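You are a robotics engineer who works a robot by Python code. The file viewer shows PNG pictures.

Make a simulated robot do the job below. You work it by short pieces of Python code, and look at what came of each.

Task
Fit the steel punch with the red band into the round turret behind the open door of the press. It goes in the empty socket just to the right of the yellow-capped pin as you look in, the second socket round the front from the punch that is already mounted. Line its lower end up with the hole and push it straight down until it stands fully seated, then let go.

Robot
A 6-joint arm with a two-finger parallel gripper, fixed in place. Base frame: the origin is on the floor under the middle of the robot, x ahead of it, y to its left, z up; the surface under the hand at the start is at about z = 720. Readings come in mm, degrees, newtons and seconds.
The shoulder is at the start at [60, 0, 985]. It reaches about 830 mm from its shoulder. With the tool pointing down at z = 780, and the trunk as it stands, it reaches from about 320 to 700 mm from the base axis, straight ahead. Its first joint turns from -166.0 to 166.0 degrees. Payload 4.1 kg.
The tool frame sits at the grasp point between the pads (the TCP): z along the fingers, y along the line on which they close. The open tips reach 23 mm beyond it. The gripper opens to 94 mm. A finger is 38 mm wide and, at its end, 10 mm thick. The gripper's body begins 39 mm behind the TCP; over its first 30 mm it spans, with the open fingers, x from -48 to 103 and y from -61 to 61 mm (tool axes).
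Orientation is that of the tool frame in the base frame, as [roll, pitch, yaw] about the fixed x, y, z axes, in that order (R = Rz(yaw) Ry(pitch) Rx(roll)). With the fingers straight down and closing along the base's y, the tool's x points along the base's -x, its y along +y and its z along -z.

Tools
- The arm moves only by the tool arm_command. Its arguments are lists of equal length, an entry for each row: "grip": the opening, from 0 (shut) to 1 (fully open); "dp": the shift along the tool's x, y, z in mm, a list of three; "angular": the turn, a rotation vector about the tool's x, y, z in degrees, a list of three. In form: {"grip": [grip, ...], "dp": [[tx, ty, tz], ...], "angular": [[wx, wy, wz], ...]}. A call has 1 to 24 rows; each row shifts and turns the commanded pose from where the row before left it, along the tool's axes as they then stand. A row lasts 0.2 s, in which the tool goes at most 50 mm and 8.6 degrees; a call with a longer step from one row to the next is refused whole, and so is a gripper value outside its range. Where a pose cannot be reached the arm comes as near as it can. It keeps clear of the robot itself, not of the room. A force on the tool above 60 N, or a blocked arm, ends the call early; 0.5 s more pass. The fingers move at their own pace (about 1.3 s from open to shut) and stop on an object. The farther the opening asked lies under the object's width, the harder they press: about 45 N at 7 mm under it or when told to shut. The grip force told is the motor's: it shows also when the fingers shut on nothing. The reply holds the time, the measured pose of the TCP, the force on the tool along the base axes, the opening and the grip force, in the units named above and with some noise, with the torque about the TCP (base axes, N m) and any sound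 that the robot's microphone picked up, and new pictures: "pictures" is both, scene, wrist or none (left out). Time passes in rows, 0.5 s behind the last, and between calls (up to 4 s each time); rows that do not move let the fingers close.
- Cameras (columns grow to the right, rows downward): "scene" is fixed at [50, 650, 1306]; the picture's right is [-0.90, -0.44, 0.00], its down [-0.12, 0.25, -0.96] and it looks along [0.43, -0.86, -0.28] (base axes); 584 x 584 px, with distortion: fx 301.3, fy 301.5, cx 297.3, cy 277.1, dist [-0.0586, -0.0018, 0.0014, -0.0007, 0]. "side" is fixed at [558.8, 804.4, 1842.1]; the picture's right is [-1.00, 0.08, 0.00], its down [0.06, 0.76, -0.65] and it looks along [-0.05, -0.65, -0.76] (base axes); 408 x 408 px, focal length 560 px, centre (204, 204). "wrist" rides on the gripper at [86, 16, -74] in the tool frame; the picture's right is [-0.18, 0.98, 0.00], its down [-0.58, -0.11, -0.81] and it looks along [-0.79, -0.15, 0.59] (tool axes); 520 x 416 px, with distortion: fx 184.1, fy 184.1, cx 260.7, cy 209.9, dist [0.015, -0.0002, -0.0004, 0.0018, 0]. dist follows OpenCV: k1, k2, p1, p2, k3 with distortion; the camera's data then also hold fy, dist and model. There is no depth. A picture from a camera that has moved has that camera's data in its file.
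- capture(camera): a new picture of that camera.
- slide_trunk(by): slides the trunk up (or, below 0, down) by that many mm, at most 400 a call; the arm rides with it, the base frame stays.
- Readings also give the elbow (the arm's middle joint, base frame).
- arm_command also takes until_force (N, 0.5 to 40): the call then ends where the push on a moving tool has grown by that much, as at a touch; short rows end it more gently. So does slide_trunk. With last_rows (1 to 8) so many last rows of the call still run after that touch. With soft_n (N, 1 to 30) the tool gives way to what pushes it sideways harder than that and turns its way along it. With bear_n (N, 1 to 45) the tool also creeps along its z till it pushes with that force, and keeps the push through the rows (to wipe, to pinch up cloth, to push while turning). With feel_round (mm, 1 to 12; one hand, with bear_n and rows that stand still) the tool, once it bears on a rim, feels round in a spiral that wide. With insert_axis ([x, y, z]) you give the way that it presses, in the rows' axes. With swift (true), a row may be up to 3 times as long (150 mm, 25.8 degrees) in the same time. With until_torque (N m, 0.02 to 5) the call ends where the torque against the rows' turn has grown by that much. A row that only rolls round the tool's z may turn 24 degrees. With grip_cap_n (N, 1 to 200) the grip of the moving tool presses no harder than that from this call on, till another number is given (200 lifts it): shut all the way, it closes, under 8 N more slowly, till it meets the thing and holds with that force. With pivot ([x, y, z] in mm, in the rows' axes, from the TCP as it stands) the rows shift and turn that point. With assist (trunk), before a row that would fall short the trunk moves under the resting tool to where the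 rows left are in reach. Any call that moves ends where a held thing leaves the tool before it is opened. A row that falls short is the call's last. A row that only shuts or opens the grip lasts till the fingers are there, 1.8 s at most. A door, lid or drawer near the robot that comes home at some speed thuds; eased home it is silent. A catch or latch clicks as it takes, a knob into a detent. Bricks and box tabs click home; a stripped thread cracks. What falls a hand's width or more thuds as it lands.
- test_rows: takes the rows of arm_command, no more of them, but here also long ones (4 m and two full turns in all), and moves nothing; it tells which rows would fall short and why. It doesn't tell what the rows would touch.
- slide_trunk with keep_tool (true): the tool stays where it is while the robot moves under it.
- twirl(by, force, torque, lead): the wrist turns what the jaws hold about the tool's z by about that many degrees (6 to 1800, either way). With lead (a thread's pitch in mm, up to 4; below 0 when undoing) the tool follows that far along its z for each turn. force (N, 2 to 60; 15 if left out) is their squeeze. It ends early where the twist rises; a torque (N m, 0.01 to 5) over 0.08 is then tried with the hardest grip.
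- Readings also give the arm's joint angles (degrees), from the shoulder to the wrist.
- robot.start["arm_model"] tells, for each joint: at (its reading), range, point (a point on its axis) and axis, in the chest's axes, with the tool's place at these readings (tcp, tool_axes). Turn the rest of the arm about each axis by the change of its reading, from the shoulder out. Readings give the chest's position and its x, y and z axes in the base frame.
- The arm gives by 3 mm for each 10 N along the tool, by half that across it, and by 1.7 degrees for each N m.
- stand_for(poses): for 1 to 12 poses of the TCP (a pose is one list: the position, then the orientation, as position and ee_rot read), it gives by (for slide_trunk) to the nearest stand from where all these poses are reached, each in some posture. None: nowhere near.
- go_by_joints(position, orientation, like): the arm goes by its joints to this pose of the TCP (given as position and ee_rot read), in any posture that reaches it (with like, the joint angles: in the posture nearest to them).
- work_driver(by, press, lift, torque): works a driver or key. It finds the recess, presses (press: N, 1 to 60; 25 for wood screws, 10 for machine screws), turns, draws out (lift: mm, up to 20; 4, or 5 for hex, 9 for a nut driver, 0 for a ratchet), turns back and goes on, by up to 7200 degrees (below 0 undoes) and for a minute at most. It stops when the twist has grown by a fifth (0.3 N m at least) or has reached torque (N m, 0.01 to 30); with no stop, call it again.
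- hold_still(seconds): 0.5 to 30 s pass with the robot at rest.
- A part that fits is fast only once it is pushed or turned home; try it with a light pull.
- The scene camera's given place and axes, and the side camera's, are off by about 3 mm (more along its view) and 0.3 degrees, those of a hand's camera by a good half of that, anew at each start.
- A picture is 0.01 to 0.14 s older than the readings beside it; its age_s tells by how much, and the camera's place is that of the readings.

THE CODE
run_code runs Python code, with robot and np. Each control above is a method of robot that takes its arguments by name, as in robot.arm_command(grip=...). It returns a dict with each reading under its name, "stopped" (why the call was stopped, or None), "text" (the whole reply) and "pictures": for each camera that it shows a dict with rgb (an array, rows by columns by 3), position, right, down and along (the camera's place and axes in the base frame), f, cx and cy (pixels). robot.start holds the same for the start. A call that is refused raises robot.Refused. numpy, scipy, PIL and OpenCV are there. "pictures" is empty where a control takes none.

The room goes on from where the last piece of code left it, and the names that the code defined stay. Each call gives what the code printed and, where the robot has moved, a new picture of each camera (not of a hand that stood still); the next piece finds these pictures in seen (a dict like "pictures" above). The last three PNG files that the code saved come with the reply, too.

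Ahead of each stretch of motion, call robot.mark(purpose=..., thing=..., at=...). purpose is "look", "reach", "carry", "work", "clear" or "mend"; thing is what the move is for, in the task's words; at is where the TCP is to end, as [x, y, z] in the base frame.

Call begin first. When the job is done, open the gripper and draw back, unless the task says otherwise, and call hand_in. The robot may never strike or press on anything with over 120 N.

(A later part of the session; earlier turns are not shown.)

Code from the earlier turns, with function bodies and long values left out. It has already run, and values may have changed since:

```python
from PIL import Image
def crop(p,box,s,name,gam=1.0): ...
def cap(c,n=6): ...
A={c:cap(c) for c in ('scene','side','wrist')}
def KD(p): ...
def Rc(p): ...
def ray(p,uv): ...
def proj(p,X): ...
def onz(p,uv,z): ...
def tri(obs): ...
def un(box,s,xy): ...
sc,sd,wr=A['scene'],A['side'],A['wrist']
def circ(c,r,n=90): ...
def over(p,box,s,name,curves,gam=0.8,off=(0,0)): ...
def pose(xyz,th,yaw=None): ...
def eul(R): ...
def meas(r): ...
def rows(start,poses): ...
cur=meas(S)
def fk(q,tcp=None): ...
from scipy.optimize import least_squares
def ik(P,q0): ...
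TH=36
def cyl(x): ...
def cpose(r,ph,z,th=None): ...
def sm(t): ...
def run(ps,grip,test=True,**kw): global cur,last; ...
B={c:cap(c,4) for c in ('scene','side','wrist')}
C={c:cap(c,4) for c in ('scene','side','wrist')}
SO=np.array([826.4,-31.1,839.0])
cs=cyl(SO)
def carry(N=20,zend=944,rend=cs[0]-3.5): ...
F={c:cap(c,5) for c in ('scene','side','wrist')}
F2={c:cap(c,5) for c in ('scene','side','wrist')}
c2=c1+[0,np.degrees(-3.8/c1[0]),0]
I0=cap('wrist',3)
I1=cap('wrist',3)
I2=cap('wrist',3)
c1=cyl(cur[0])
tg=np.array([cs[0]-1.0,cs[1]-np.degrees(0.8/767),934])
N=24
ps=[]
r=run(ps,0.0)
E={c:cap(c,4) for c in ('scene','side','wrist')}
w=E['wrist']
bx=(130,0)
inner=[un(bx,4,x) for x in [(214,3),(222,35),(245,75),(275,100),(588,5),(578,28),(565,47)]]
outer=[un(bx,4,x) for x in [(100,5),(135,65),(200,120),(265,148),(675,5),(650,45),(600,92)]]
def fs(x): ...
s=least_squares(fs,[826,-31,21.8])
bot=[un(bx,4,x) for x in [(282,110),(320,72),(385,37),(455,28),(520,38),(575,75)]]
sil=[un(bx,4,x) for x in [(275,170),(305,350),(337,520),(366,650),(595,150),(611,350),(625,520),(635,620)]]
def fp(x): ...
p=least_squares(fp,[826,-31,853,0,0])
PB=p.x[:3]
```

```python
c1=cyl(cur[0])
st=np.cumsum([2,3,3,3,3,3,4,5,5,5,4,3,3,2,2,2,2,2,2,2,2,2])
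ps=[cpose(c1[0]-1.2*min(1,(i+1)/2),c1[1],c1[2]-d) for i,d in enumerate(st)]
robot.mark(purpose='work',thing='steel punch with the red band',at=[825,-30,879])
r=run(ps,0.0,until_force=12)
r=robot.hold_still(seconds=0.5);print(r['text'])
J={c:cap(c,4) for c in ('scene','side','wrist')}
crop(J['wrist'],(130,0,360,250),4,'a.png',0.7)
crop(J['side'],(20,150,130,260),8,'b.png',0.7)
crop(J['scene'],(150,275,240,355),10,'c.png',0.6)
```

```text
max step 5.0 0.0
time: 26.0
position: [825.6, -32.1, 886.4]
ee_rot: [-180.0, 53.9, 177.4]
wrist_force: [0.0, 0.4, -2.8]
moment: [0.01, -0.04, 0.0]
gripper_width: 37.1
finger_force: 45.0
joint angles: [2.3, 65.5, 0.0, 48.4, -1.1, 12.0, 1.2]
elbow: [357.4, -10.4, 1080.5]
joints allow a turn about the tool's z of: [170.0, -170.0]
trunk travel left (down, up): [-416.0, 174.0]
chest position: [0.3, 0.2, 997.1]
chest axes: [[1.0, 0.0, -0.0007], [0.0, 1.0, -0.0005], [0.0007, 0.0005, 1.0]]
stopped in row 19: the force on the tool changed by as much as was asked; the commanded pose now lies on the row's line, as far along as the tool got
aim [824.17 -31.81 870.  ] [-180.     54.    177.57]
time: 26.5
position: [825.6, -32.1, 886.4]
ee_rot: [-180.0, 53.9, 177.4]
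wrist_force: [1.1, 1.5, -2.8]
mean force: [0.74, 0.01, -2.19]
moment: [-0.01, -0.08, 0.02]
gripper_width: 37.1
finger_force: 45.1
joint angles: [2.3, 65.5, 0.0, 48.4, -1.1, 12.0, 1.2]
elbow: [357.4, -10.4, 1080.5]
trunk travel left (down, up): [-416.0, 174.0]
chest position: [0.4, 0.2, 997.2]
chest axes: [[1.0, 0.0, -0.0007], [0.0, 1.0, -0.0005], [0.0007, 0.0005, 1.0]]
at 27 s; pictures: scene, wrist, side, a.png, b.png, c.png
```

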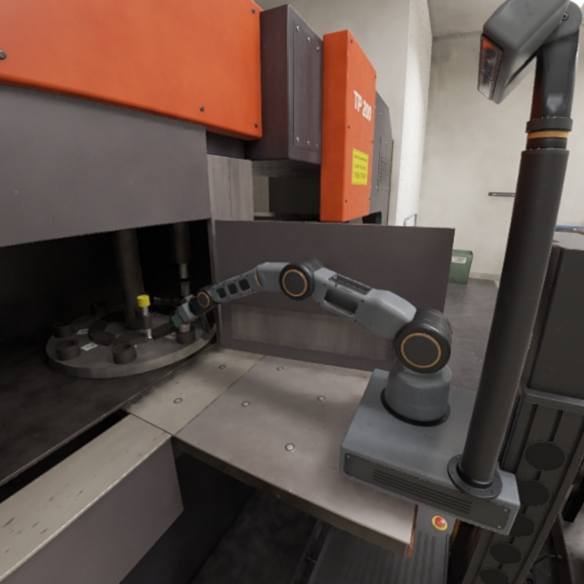

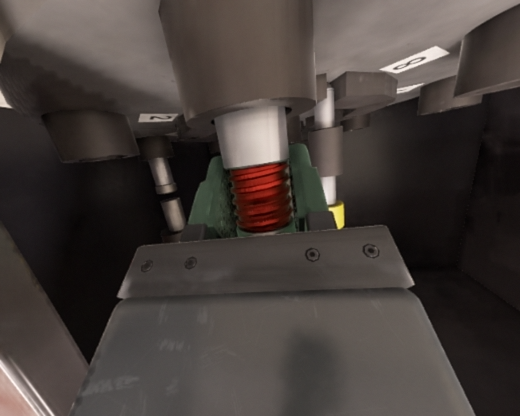

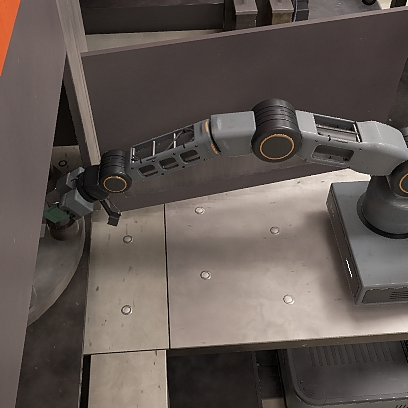

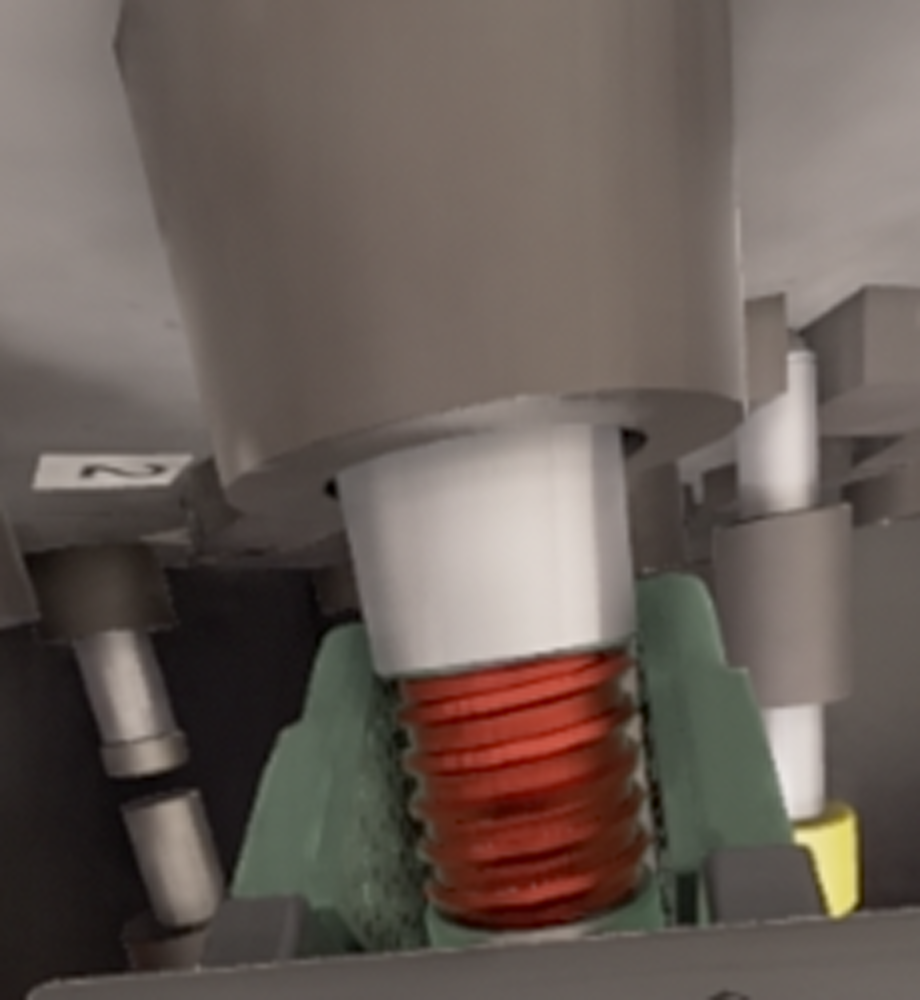

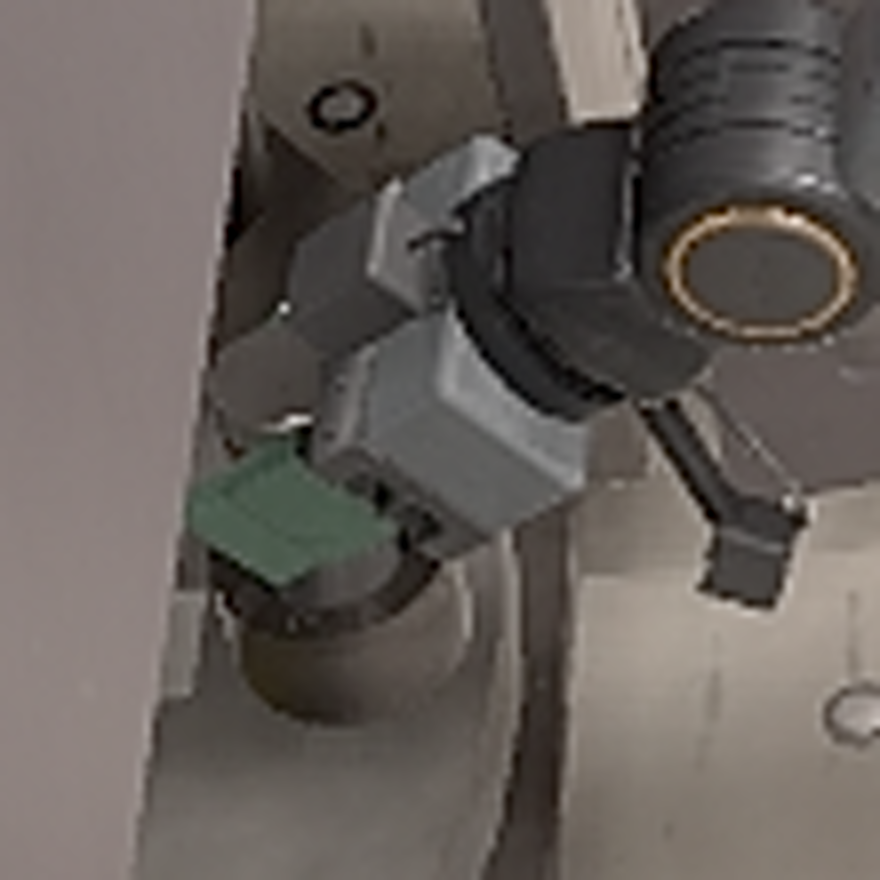

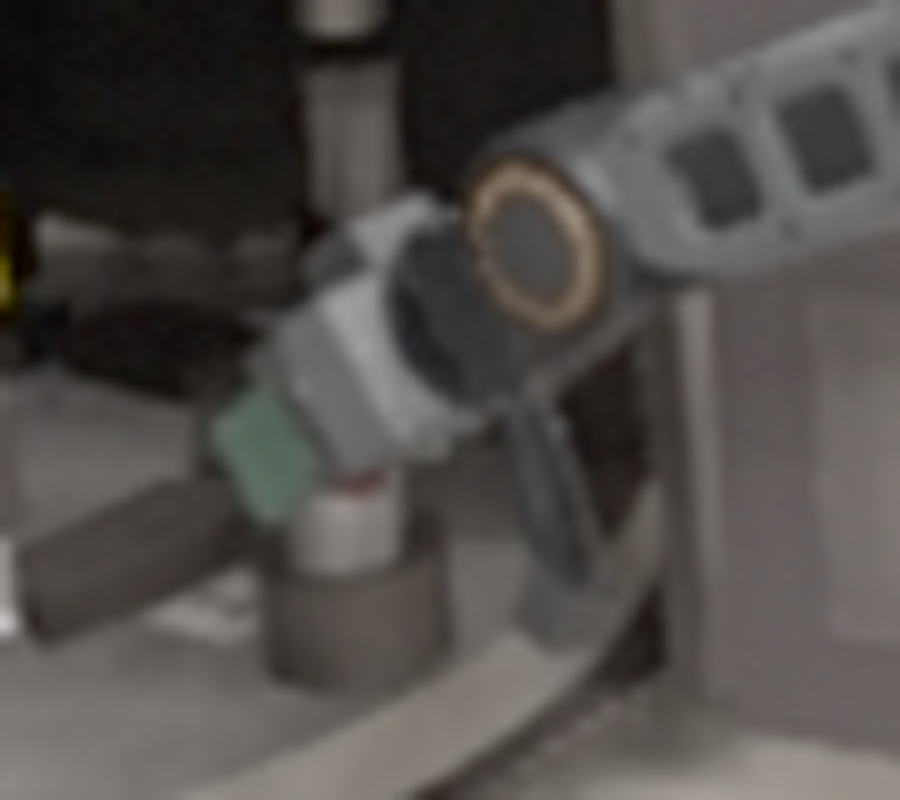

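```python
sdm=dict(sd); sdm['rgb']=np.mean([X['side']['rgb'] for X in (A,B,C,F,F2)],0)
over(sdm,(42,202,82,244),22,'a.png',[circ(SO,21.5,60),circ([*SO[:2],805],21.5,120),circ([*SO[:2],799],21.5,40)],off=(-.2,-.1),gam=0.5)
w=J['wrist'];bx=(130,0)
rim=[un(bx,4,x) for x in [(226,492),(270,457),(350,428),(450,406),(550,394),(650,390),(720,396),(741,410)]]
sil=[un(bx,4,x) for x in [(122,70),(163,240),(205,400),(731,50),(737,200),(741,380)]]
def fs(x):
    C=proj(w,circ(x[:3],34,1500));res=[np.linalg.norm(C-u,axis=1).min()*0.5 for u in rim]
    for u in sil:
        o,d=ray(w,u);n=np.cross(d,[0,0,1]);res.append(abs((x[:3]-o)@n)/np.linalg.norm(n)-34)
    return res
s=least_squares(fs,[825,-31,839],diff_step=1e-4);print('rim',s.x,s.fun)
over(w,(130,0,360,250),4,'b.png',[circ(s.x,34),circ([*s.x[:2],800],34),circ([*s.x[:2],866],19)],gam=0.7)
print('mounted top',tri([(sc,un((160,235),11,(275,510))),(w,un(bx,4,(148,772))),(E['wrist'],un(bx,4,(117,680)))]))
```

```text
rim [824.11 -29.43 839.46] [ 0.17  0.19  0.31  0.19  0.15  0.35  0.2   0.32 -0.12  0.04 -0.19  0.33
  0.3  -0.16]
mounted top (array([1088.1, -294.5,  910.6]), [[0.9, -0.1], [0.4, -1.1], [1.5, 0.7]])
at 27 s; pictures: a.png, b.png
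```

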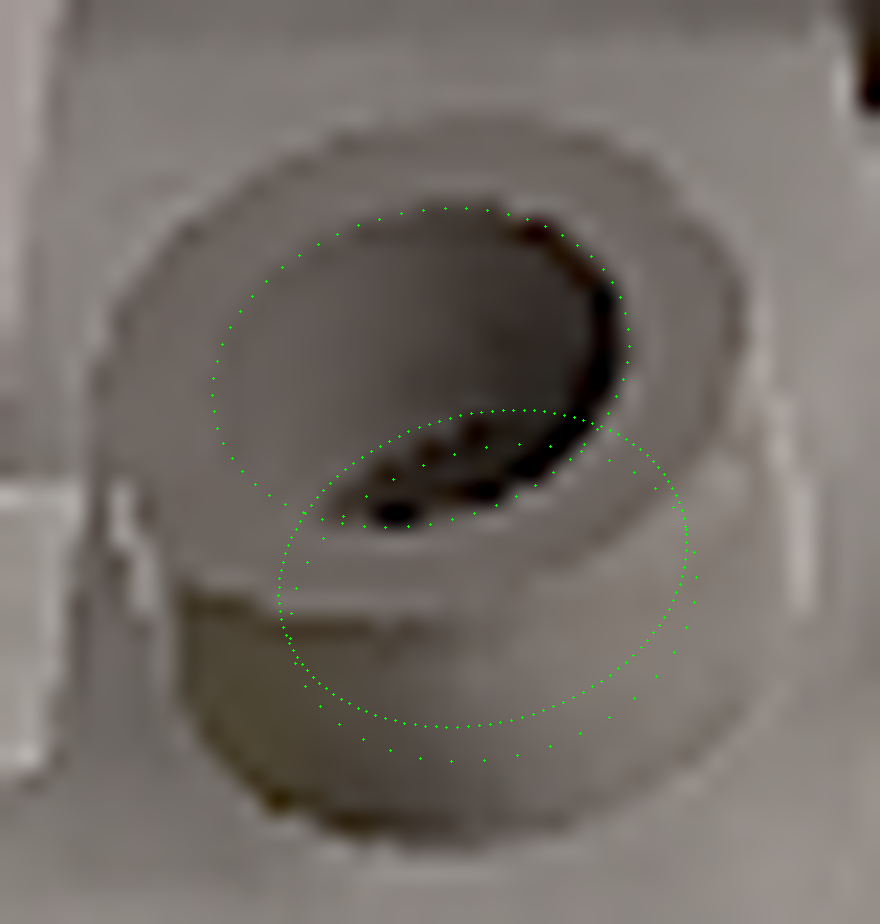

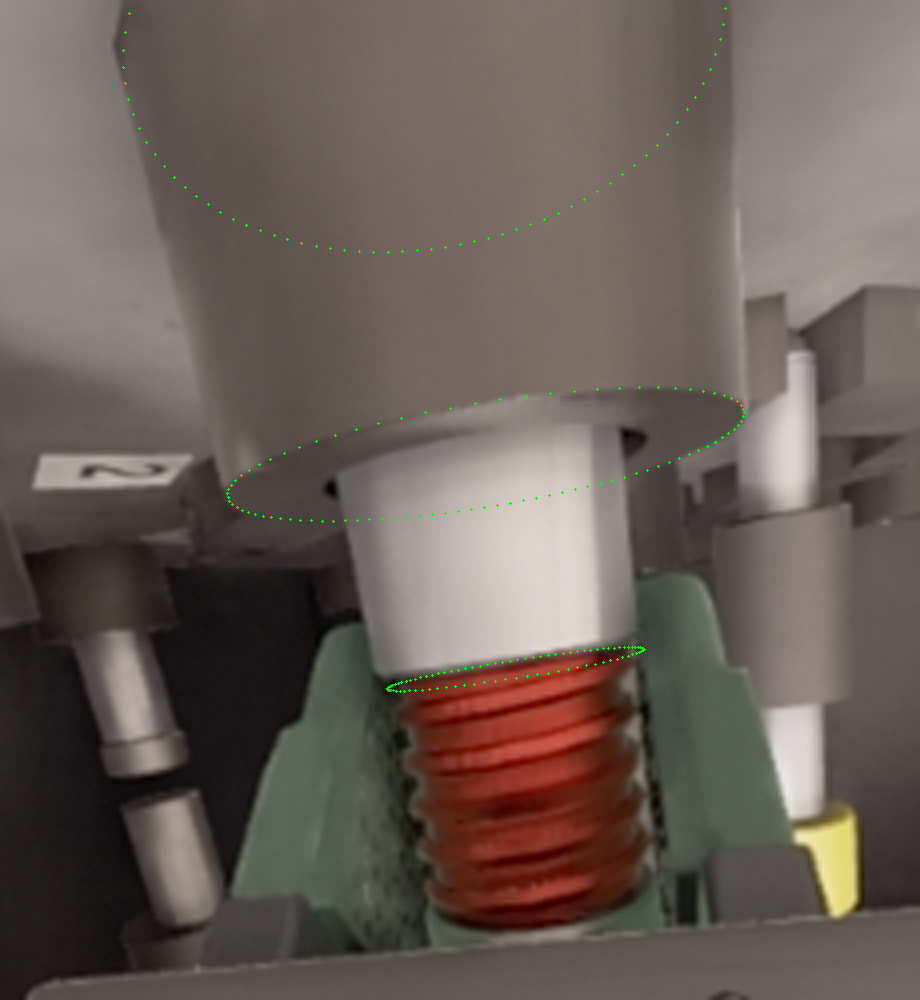

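```python
p0,R0=cur
ps=[(p0+np.array([0,0,-1.2*i]),R0) for i in range(1,14)]
robot.mark(purpose='work',thing='steel punch with the red band',at=[825.6,-32,884])
r=run(ps,0.0,until_force=30)
K={c:cap(c,4) for c in ('wrist',)}
Image.fromarray(np.hstack([crop(I['wrist'],(170,70,330,245),4,'a.png',0.7) for I in (J,K)])).save('a.png')
```

```text
max step 1.2 0.0
time: 29.3
position: [824.2, -31.3, 884.9]
ee_rot: [-179.9, 54.4, 177.6]
wrist_force: [1.4, -1.7, 19.5]
moment: [-0.03, 0.35, 0.01]
gripper_width: 37.1
finger_force: 44.2
joint angles: [2.3, 66.0, 0.0, 47.9, -1.3, 11.8, 1.4]
elbow: [359.4, -11.5, 1077.4]
joints allow a turn about the tool's z of: [170.0, -170.0]
trunk travel left (down, up): [-416.0, 174.0]
chest position: [-1.4, 0.3, 997.0]
chest axes: [[1.0, -0.0001, 0.0018], [0.0001, 1.0, -0.0004], [-0.0018, 0.0004, 1.0]]
aim [825.6 -32.1 870.8] [180.   53.9 177.4]
at 29 s; pictures: scene, wrist, side, a.png
```

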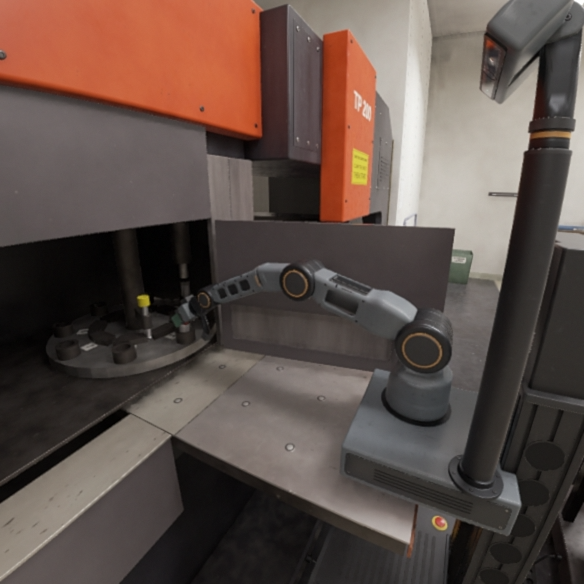

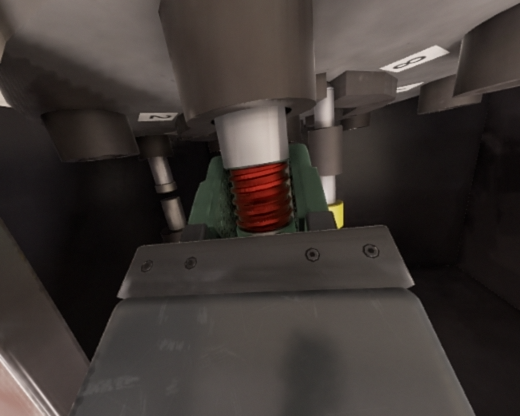

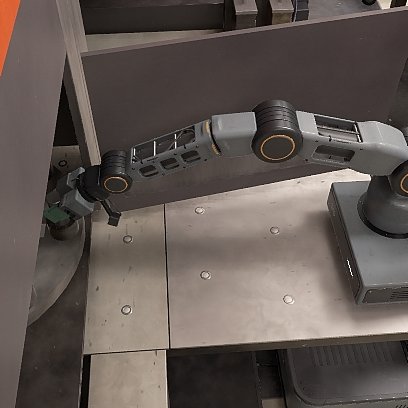

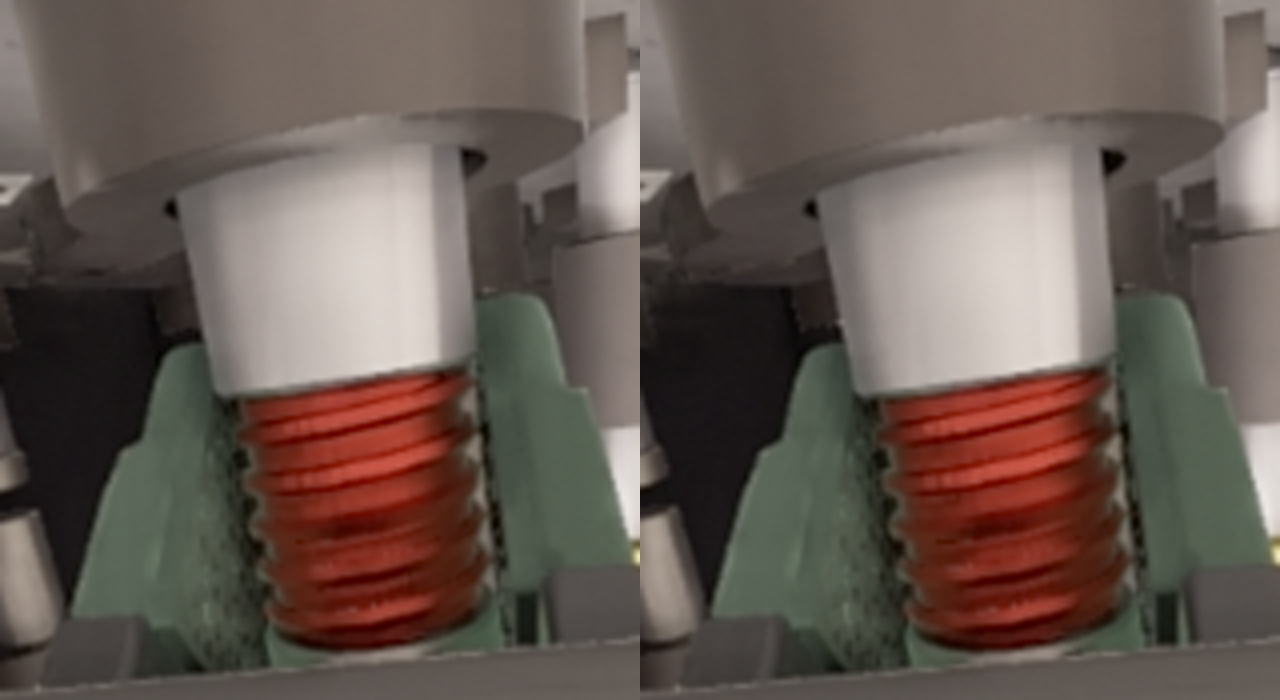

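```python
robot.mark(purpose='clear',thing='steel punch with the red band',at=[620,15,1010])
p0,R0=cur
ps=[(p0+np.array([0,0,d]),R0) for d in (4,9,13.5,13.5)]
r=run(ps,[0,0,0,0.7])
if r and not r['stopped'] and r['gripper_width']>55:
    c1=cyl(cur[0]);N=12;ps=[]
    for i in range(1,N+1):
        t=i/N
        ps.append(cpose(c1[0]+(560-c1[0])*sm(t),c1[1]+(1.5-c1[1])*sm((t-0.3)/0.7),c1[2]+(1010-c1[2])*sm(t),TH+(52-TH)*sm((t-0.15)/0.85)))
    r=run(ps,[0.7]*6+[1.0]*6)
L={c:cap(c,4) for c in ('scene','side','wrist')}
over(L['side'],(25,170,105,255),11,'a.png',[circ(SO,34,40),circ([*SO[:2],914],19,40)],off=(-.2,-.1),gam=0.7)
crop(L['scene'],(30,210,250,400),5,'b.png',0.6)
crop(L['wrist'],(100,30,360,250),4,'c.png',0.7)
```

```text
max step 5.0 0.0
time: 30.6
position: [823.7, -29.6, 882.7]
ee_rot: [-179.9, 54.2, 177.6]
wrist_force: [0.3, 0.5, -0.5]
moment: [-0.02, -0.05, 0.01]
gripper_width: 65.9
finger_force: 0.1
joint angles: [2.2, 65.7, 0.0, 48.5, -1.4, 11.6, 1.5]
elbow: [356.2, -11.6, 1083.5]
joints allow a turn about the tool's z of: [170.0, -170.0]
trunk travel left (down, up): [-416.0, 174.0]
chest position: [0.3, 1.0, 996.6]
chest axes: [[1.0, 0.0002, -0.0004], [-0.0002, 1.0, -0.0005], [0.0004, 0.0005, 1.0]]
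aim [825.6 -32.1 884.3] [180.   53.9 177.4]
max step 30.8 2.4
time: 33.4
position: [616.6, 16.5, 1009.2]
ee_rot: [-179.8, 38.4, -178.3]
wrist_force: [-0.3, 0.8, 0.0]
moment: [0.02, -0.02, 0.01]
gripper_width: 94.0
finger_force: 0.0
joint angles: [-1.8, 19.0, 0.0, 100.3, -0.6, 22.3, 0.6]
elbow: [196.5, 3.1, 1269.9]
joints allow a turn about the tool's z of: [170.0, -170.0]
trunk travel left (down, up): [-416.0, 174.0]
chest position: [-0.0, 1.0, 996.6]
chest axes: [[1.0, 0.0, 0.0], [0.0, 1.0, -0.0006], [0.0, 0.0006, 1.0]]
aim [ 619.11   15.26 1010.  ] [-180.    38.  -178.5]
at 33 s; pictures: scene, wrist, side, a.png, b.png, c.png
```

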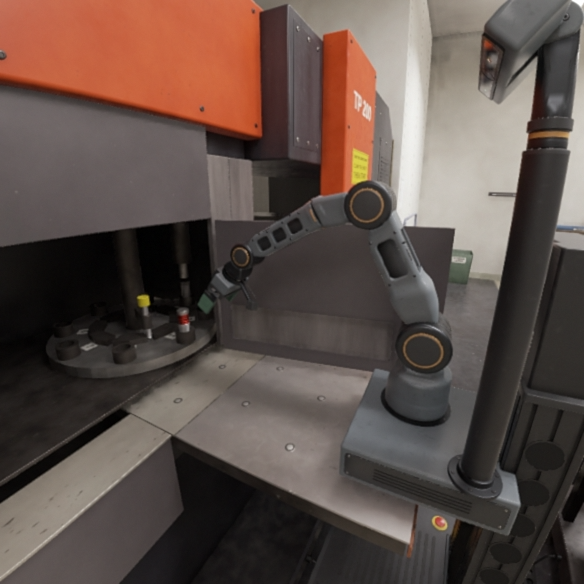

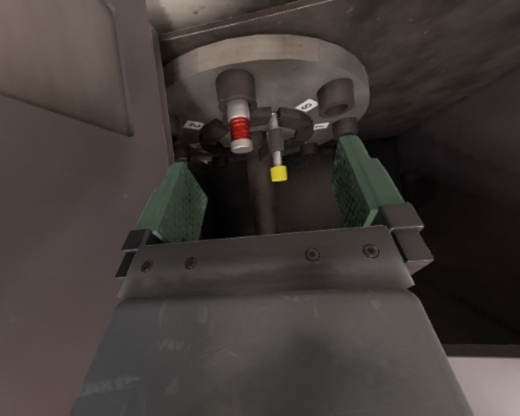

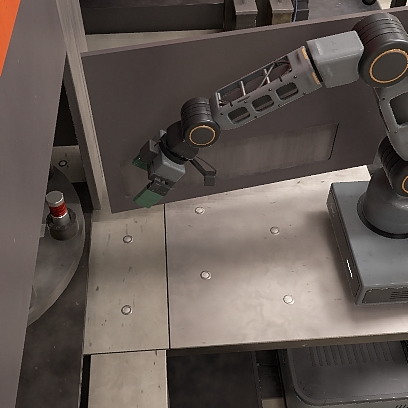

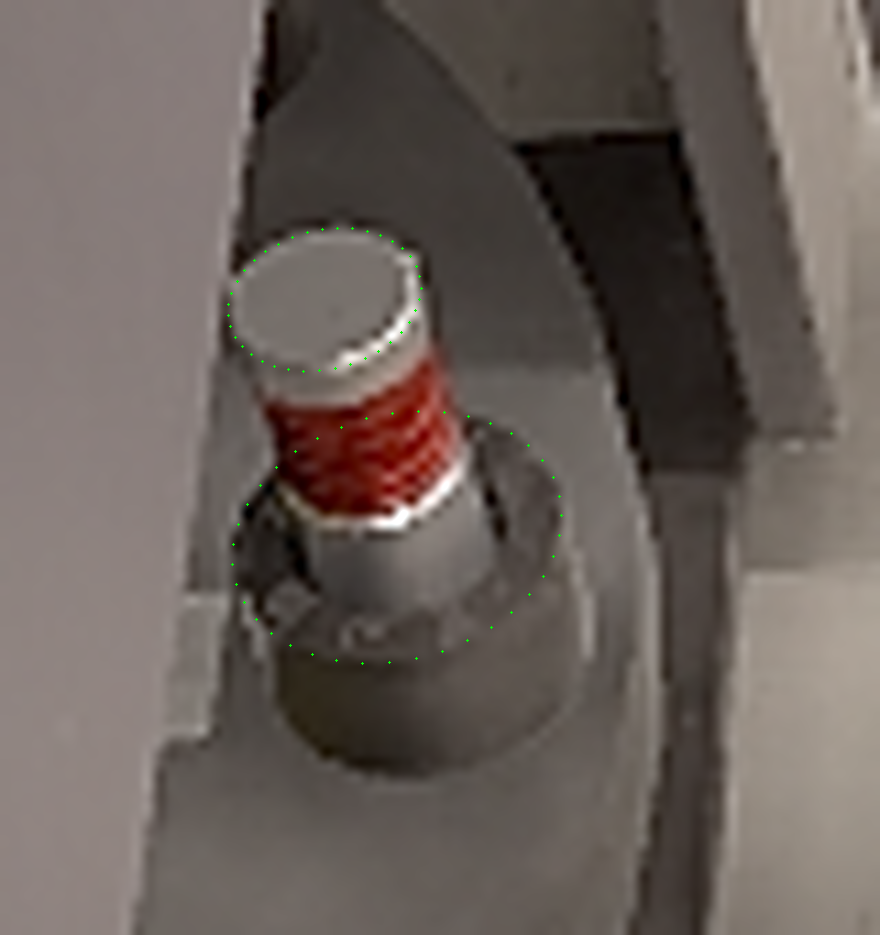

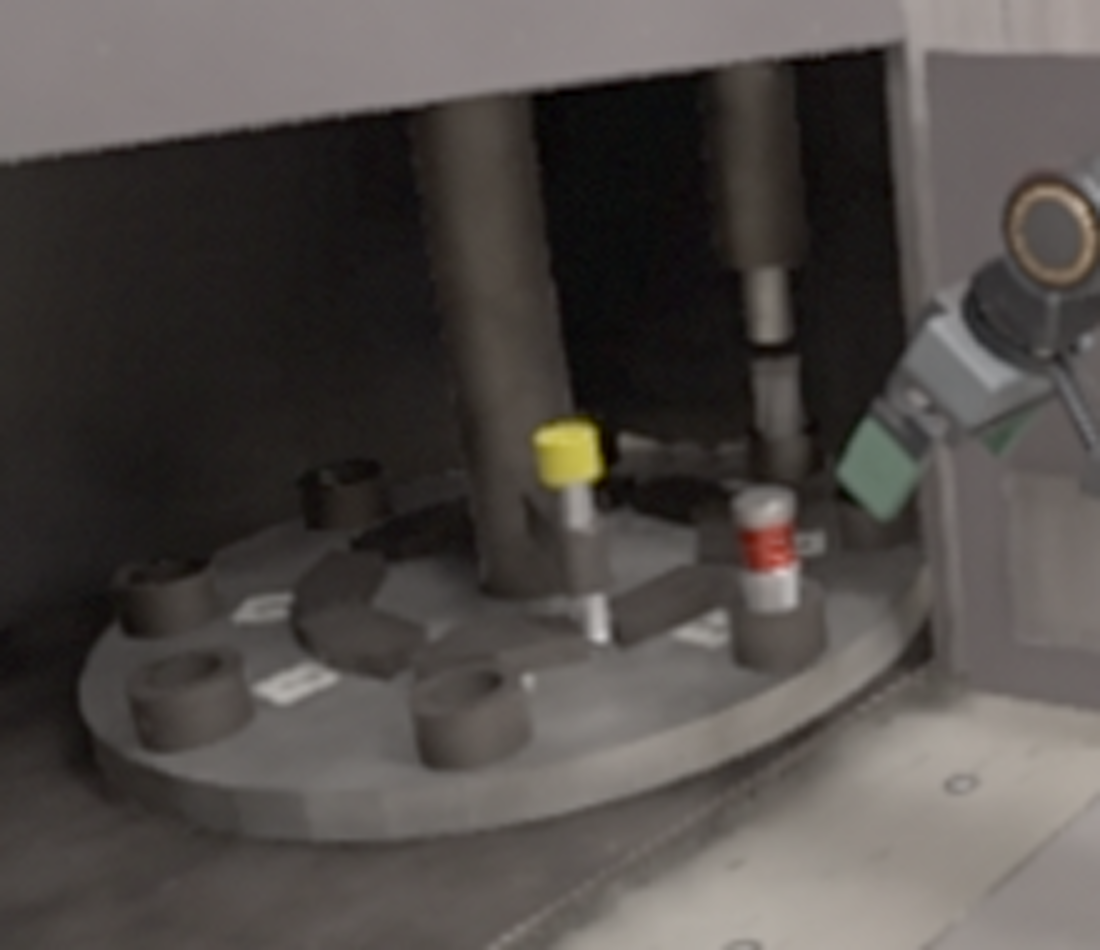

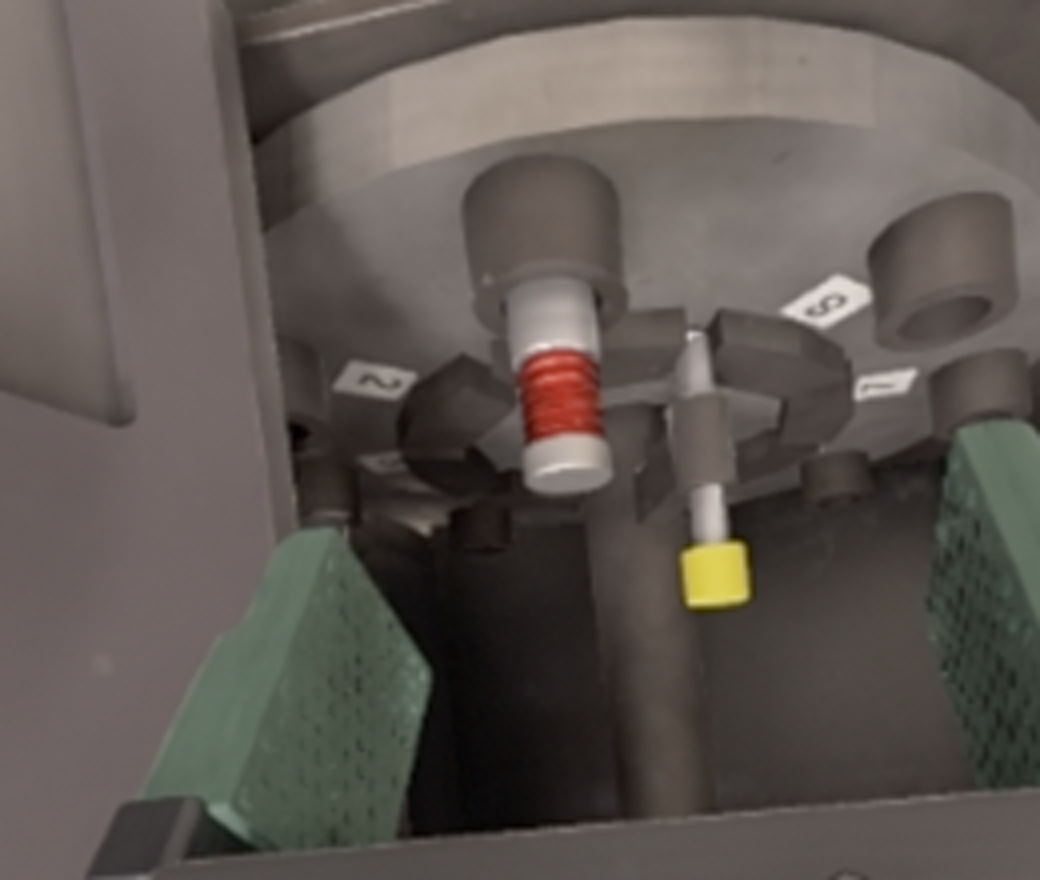

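Request:
hand_in()

```text
Handed in.
```

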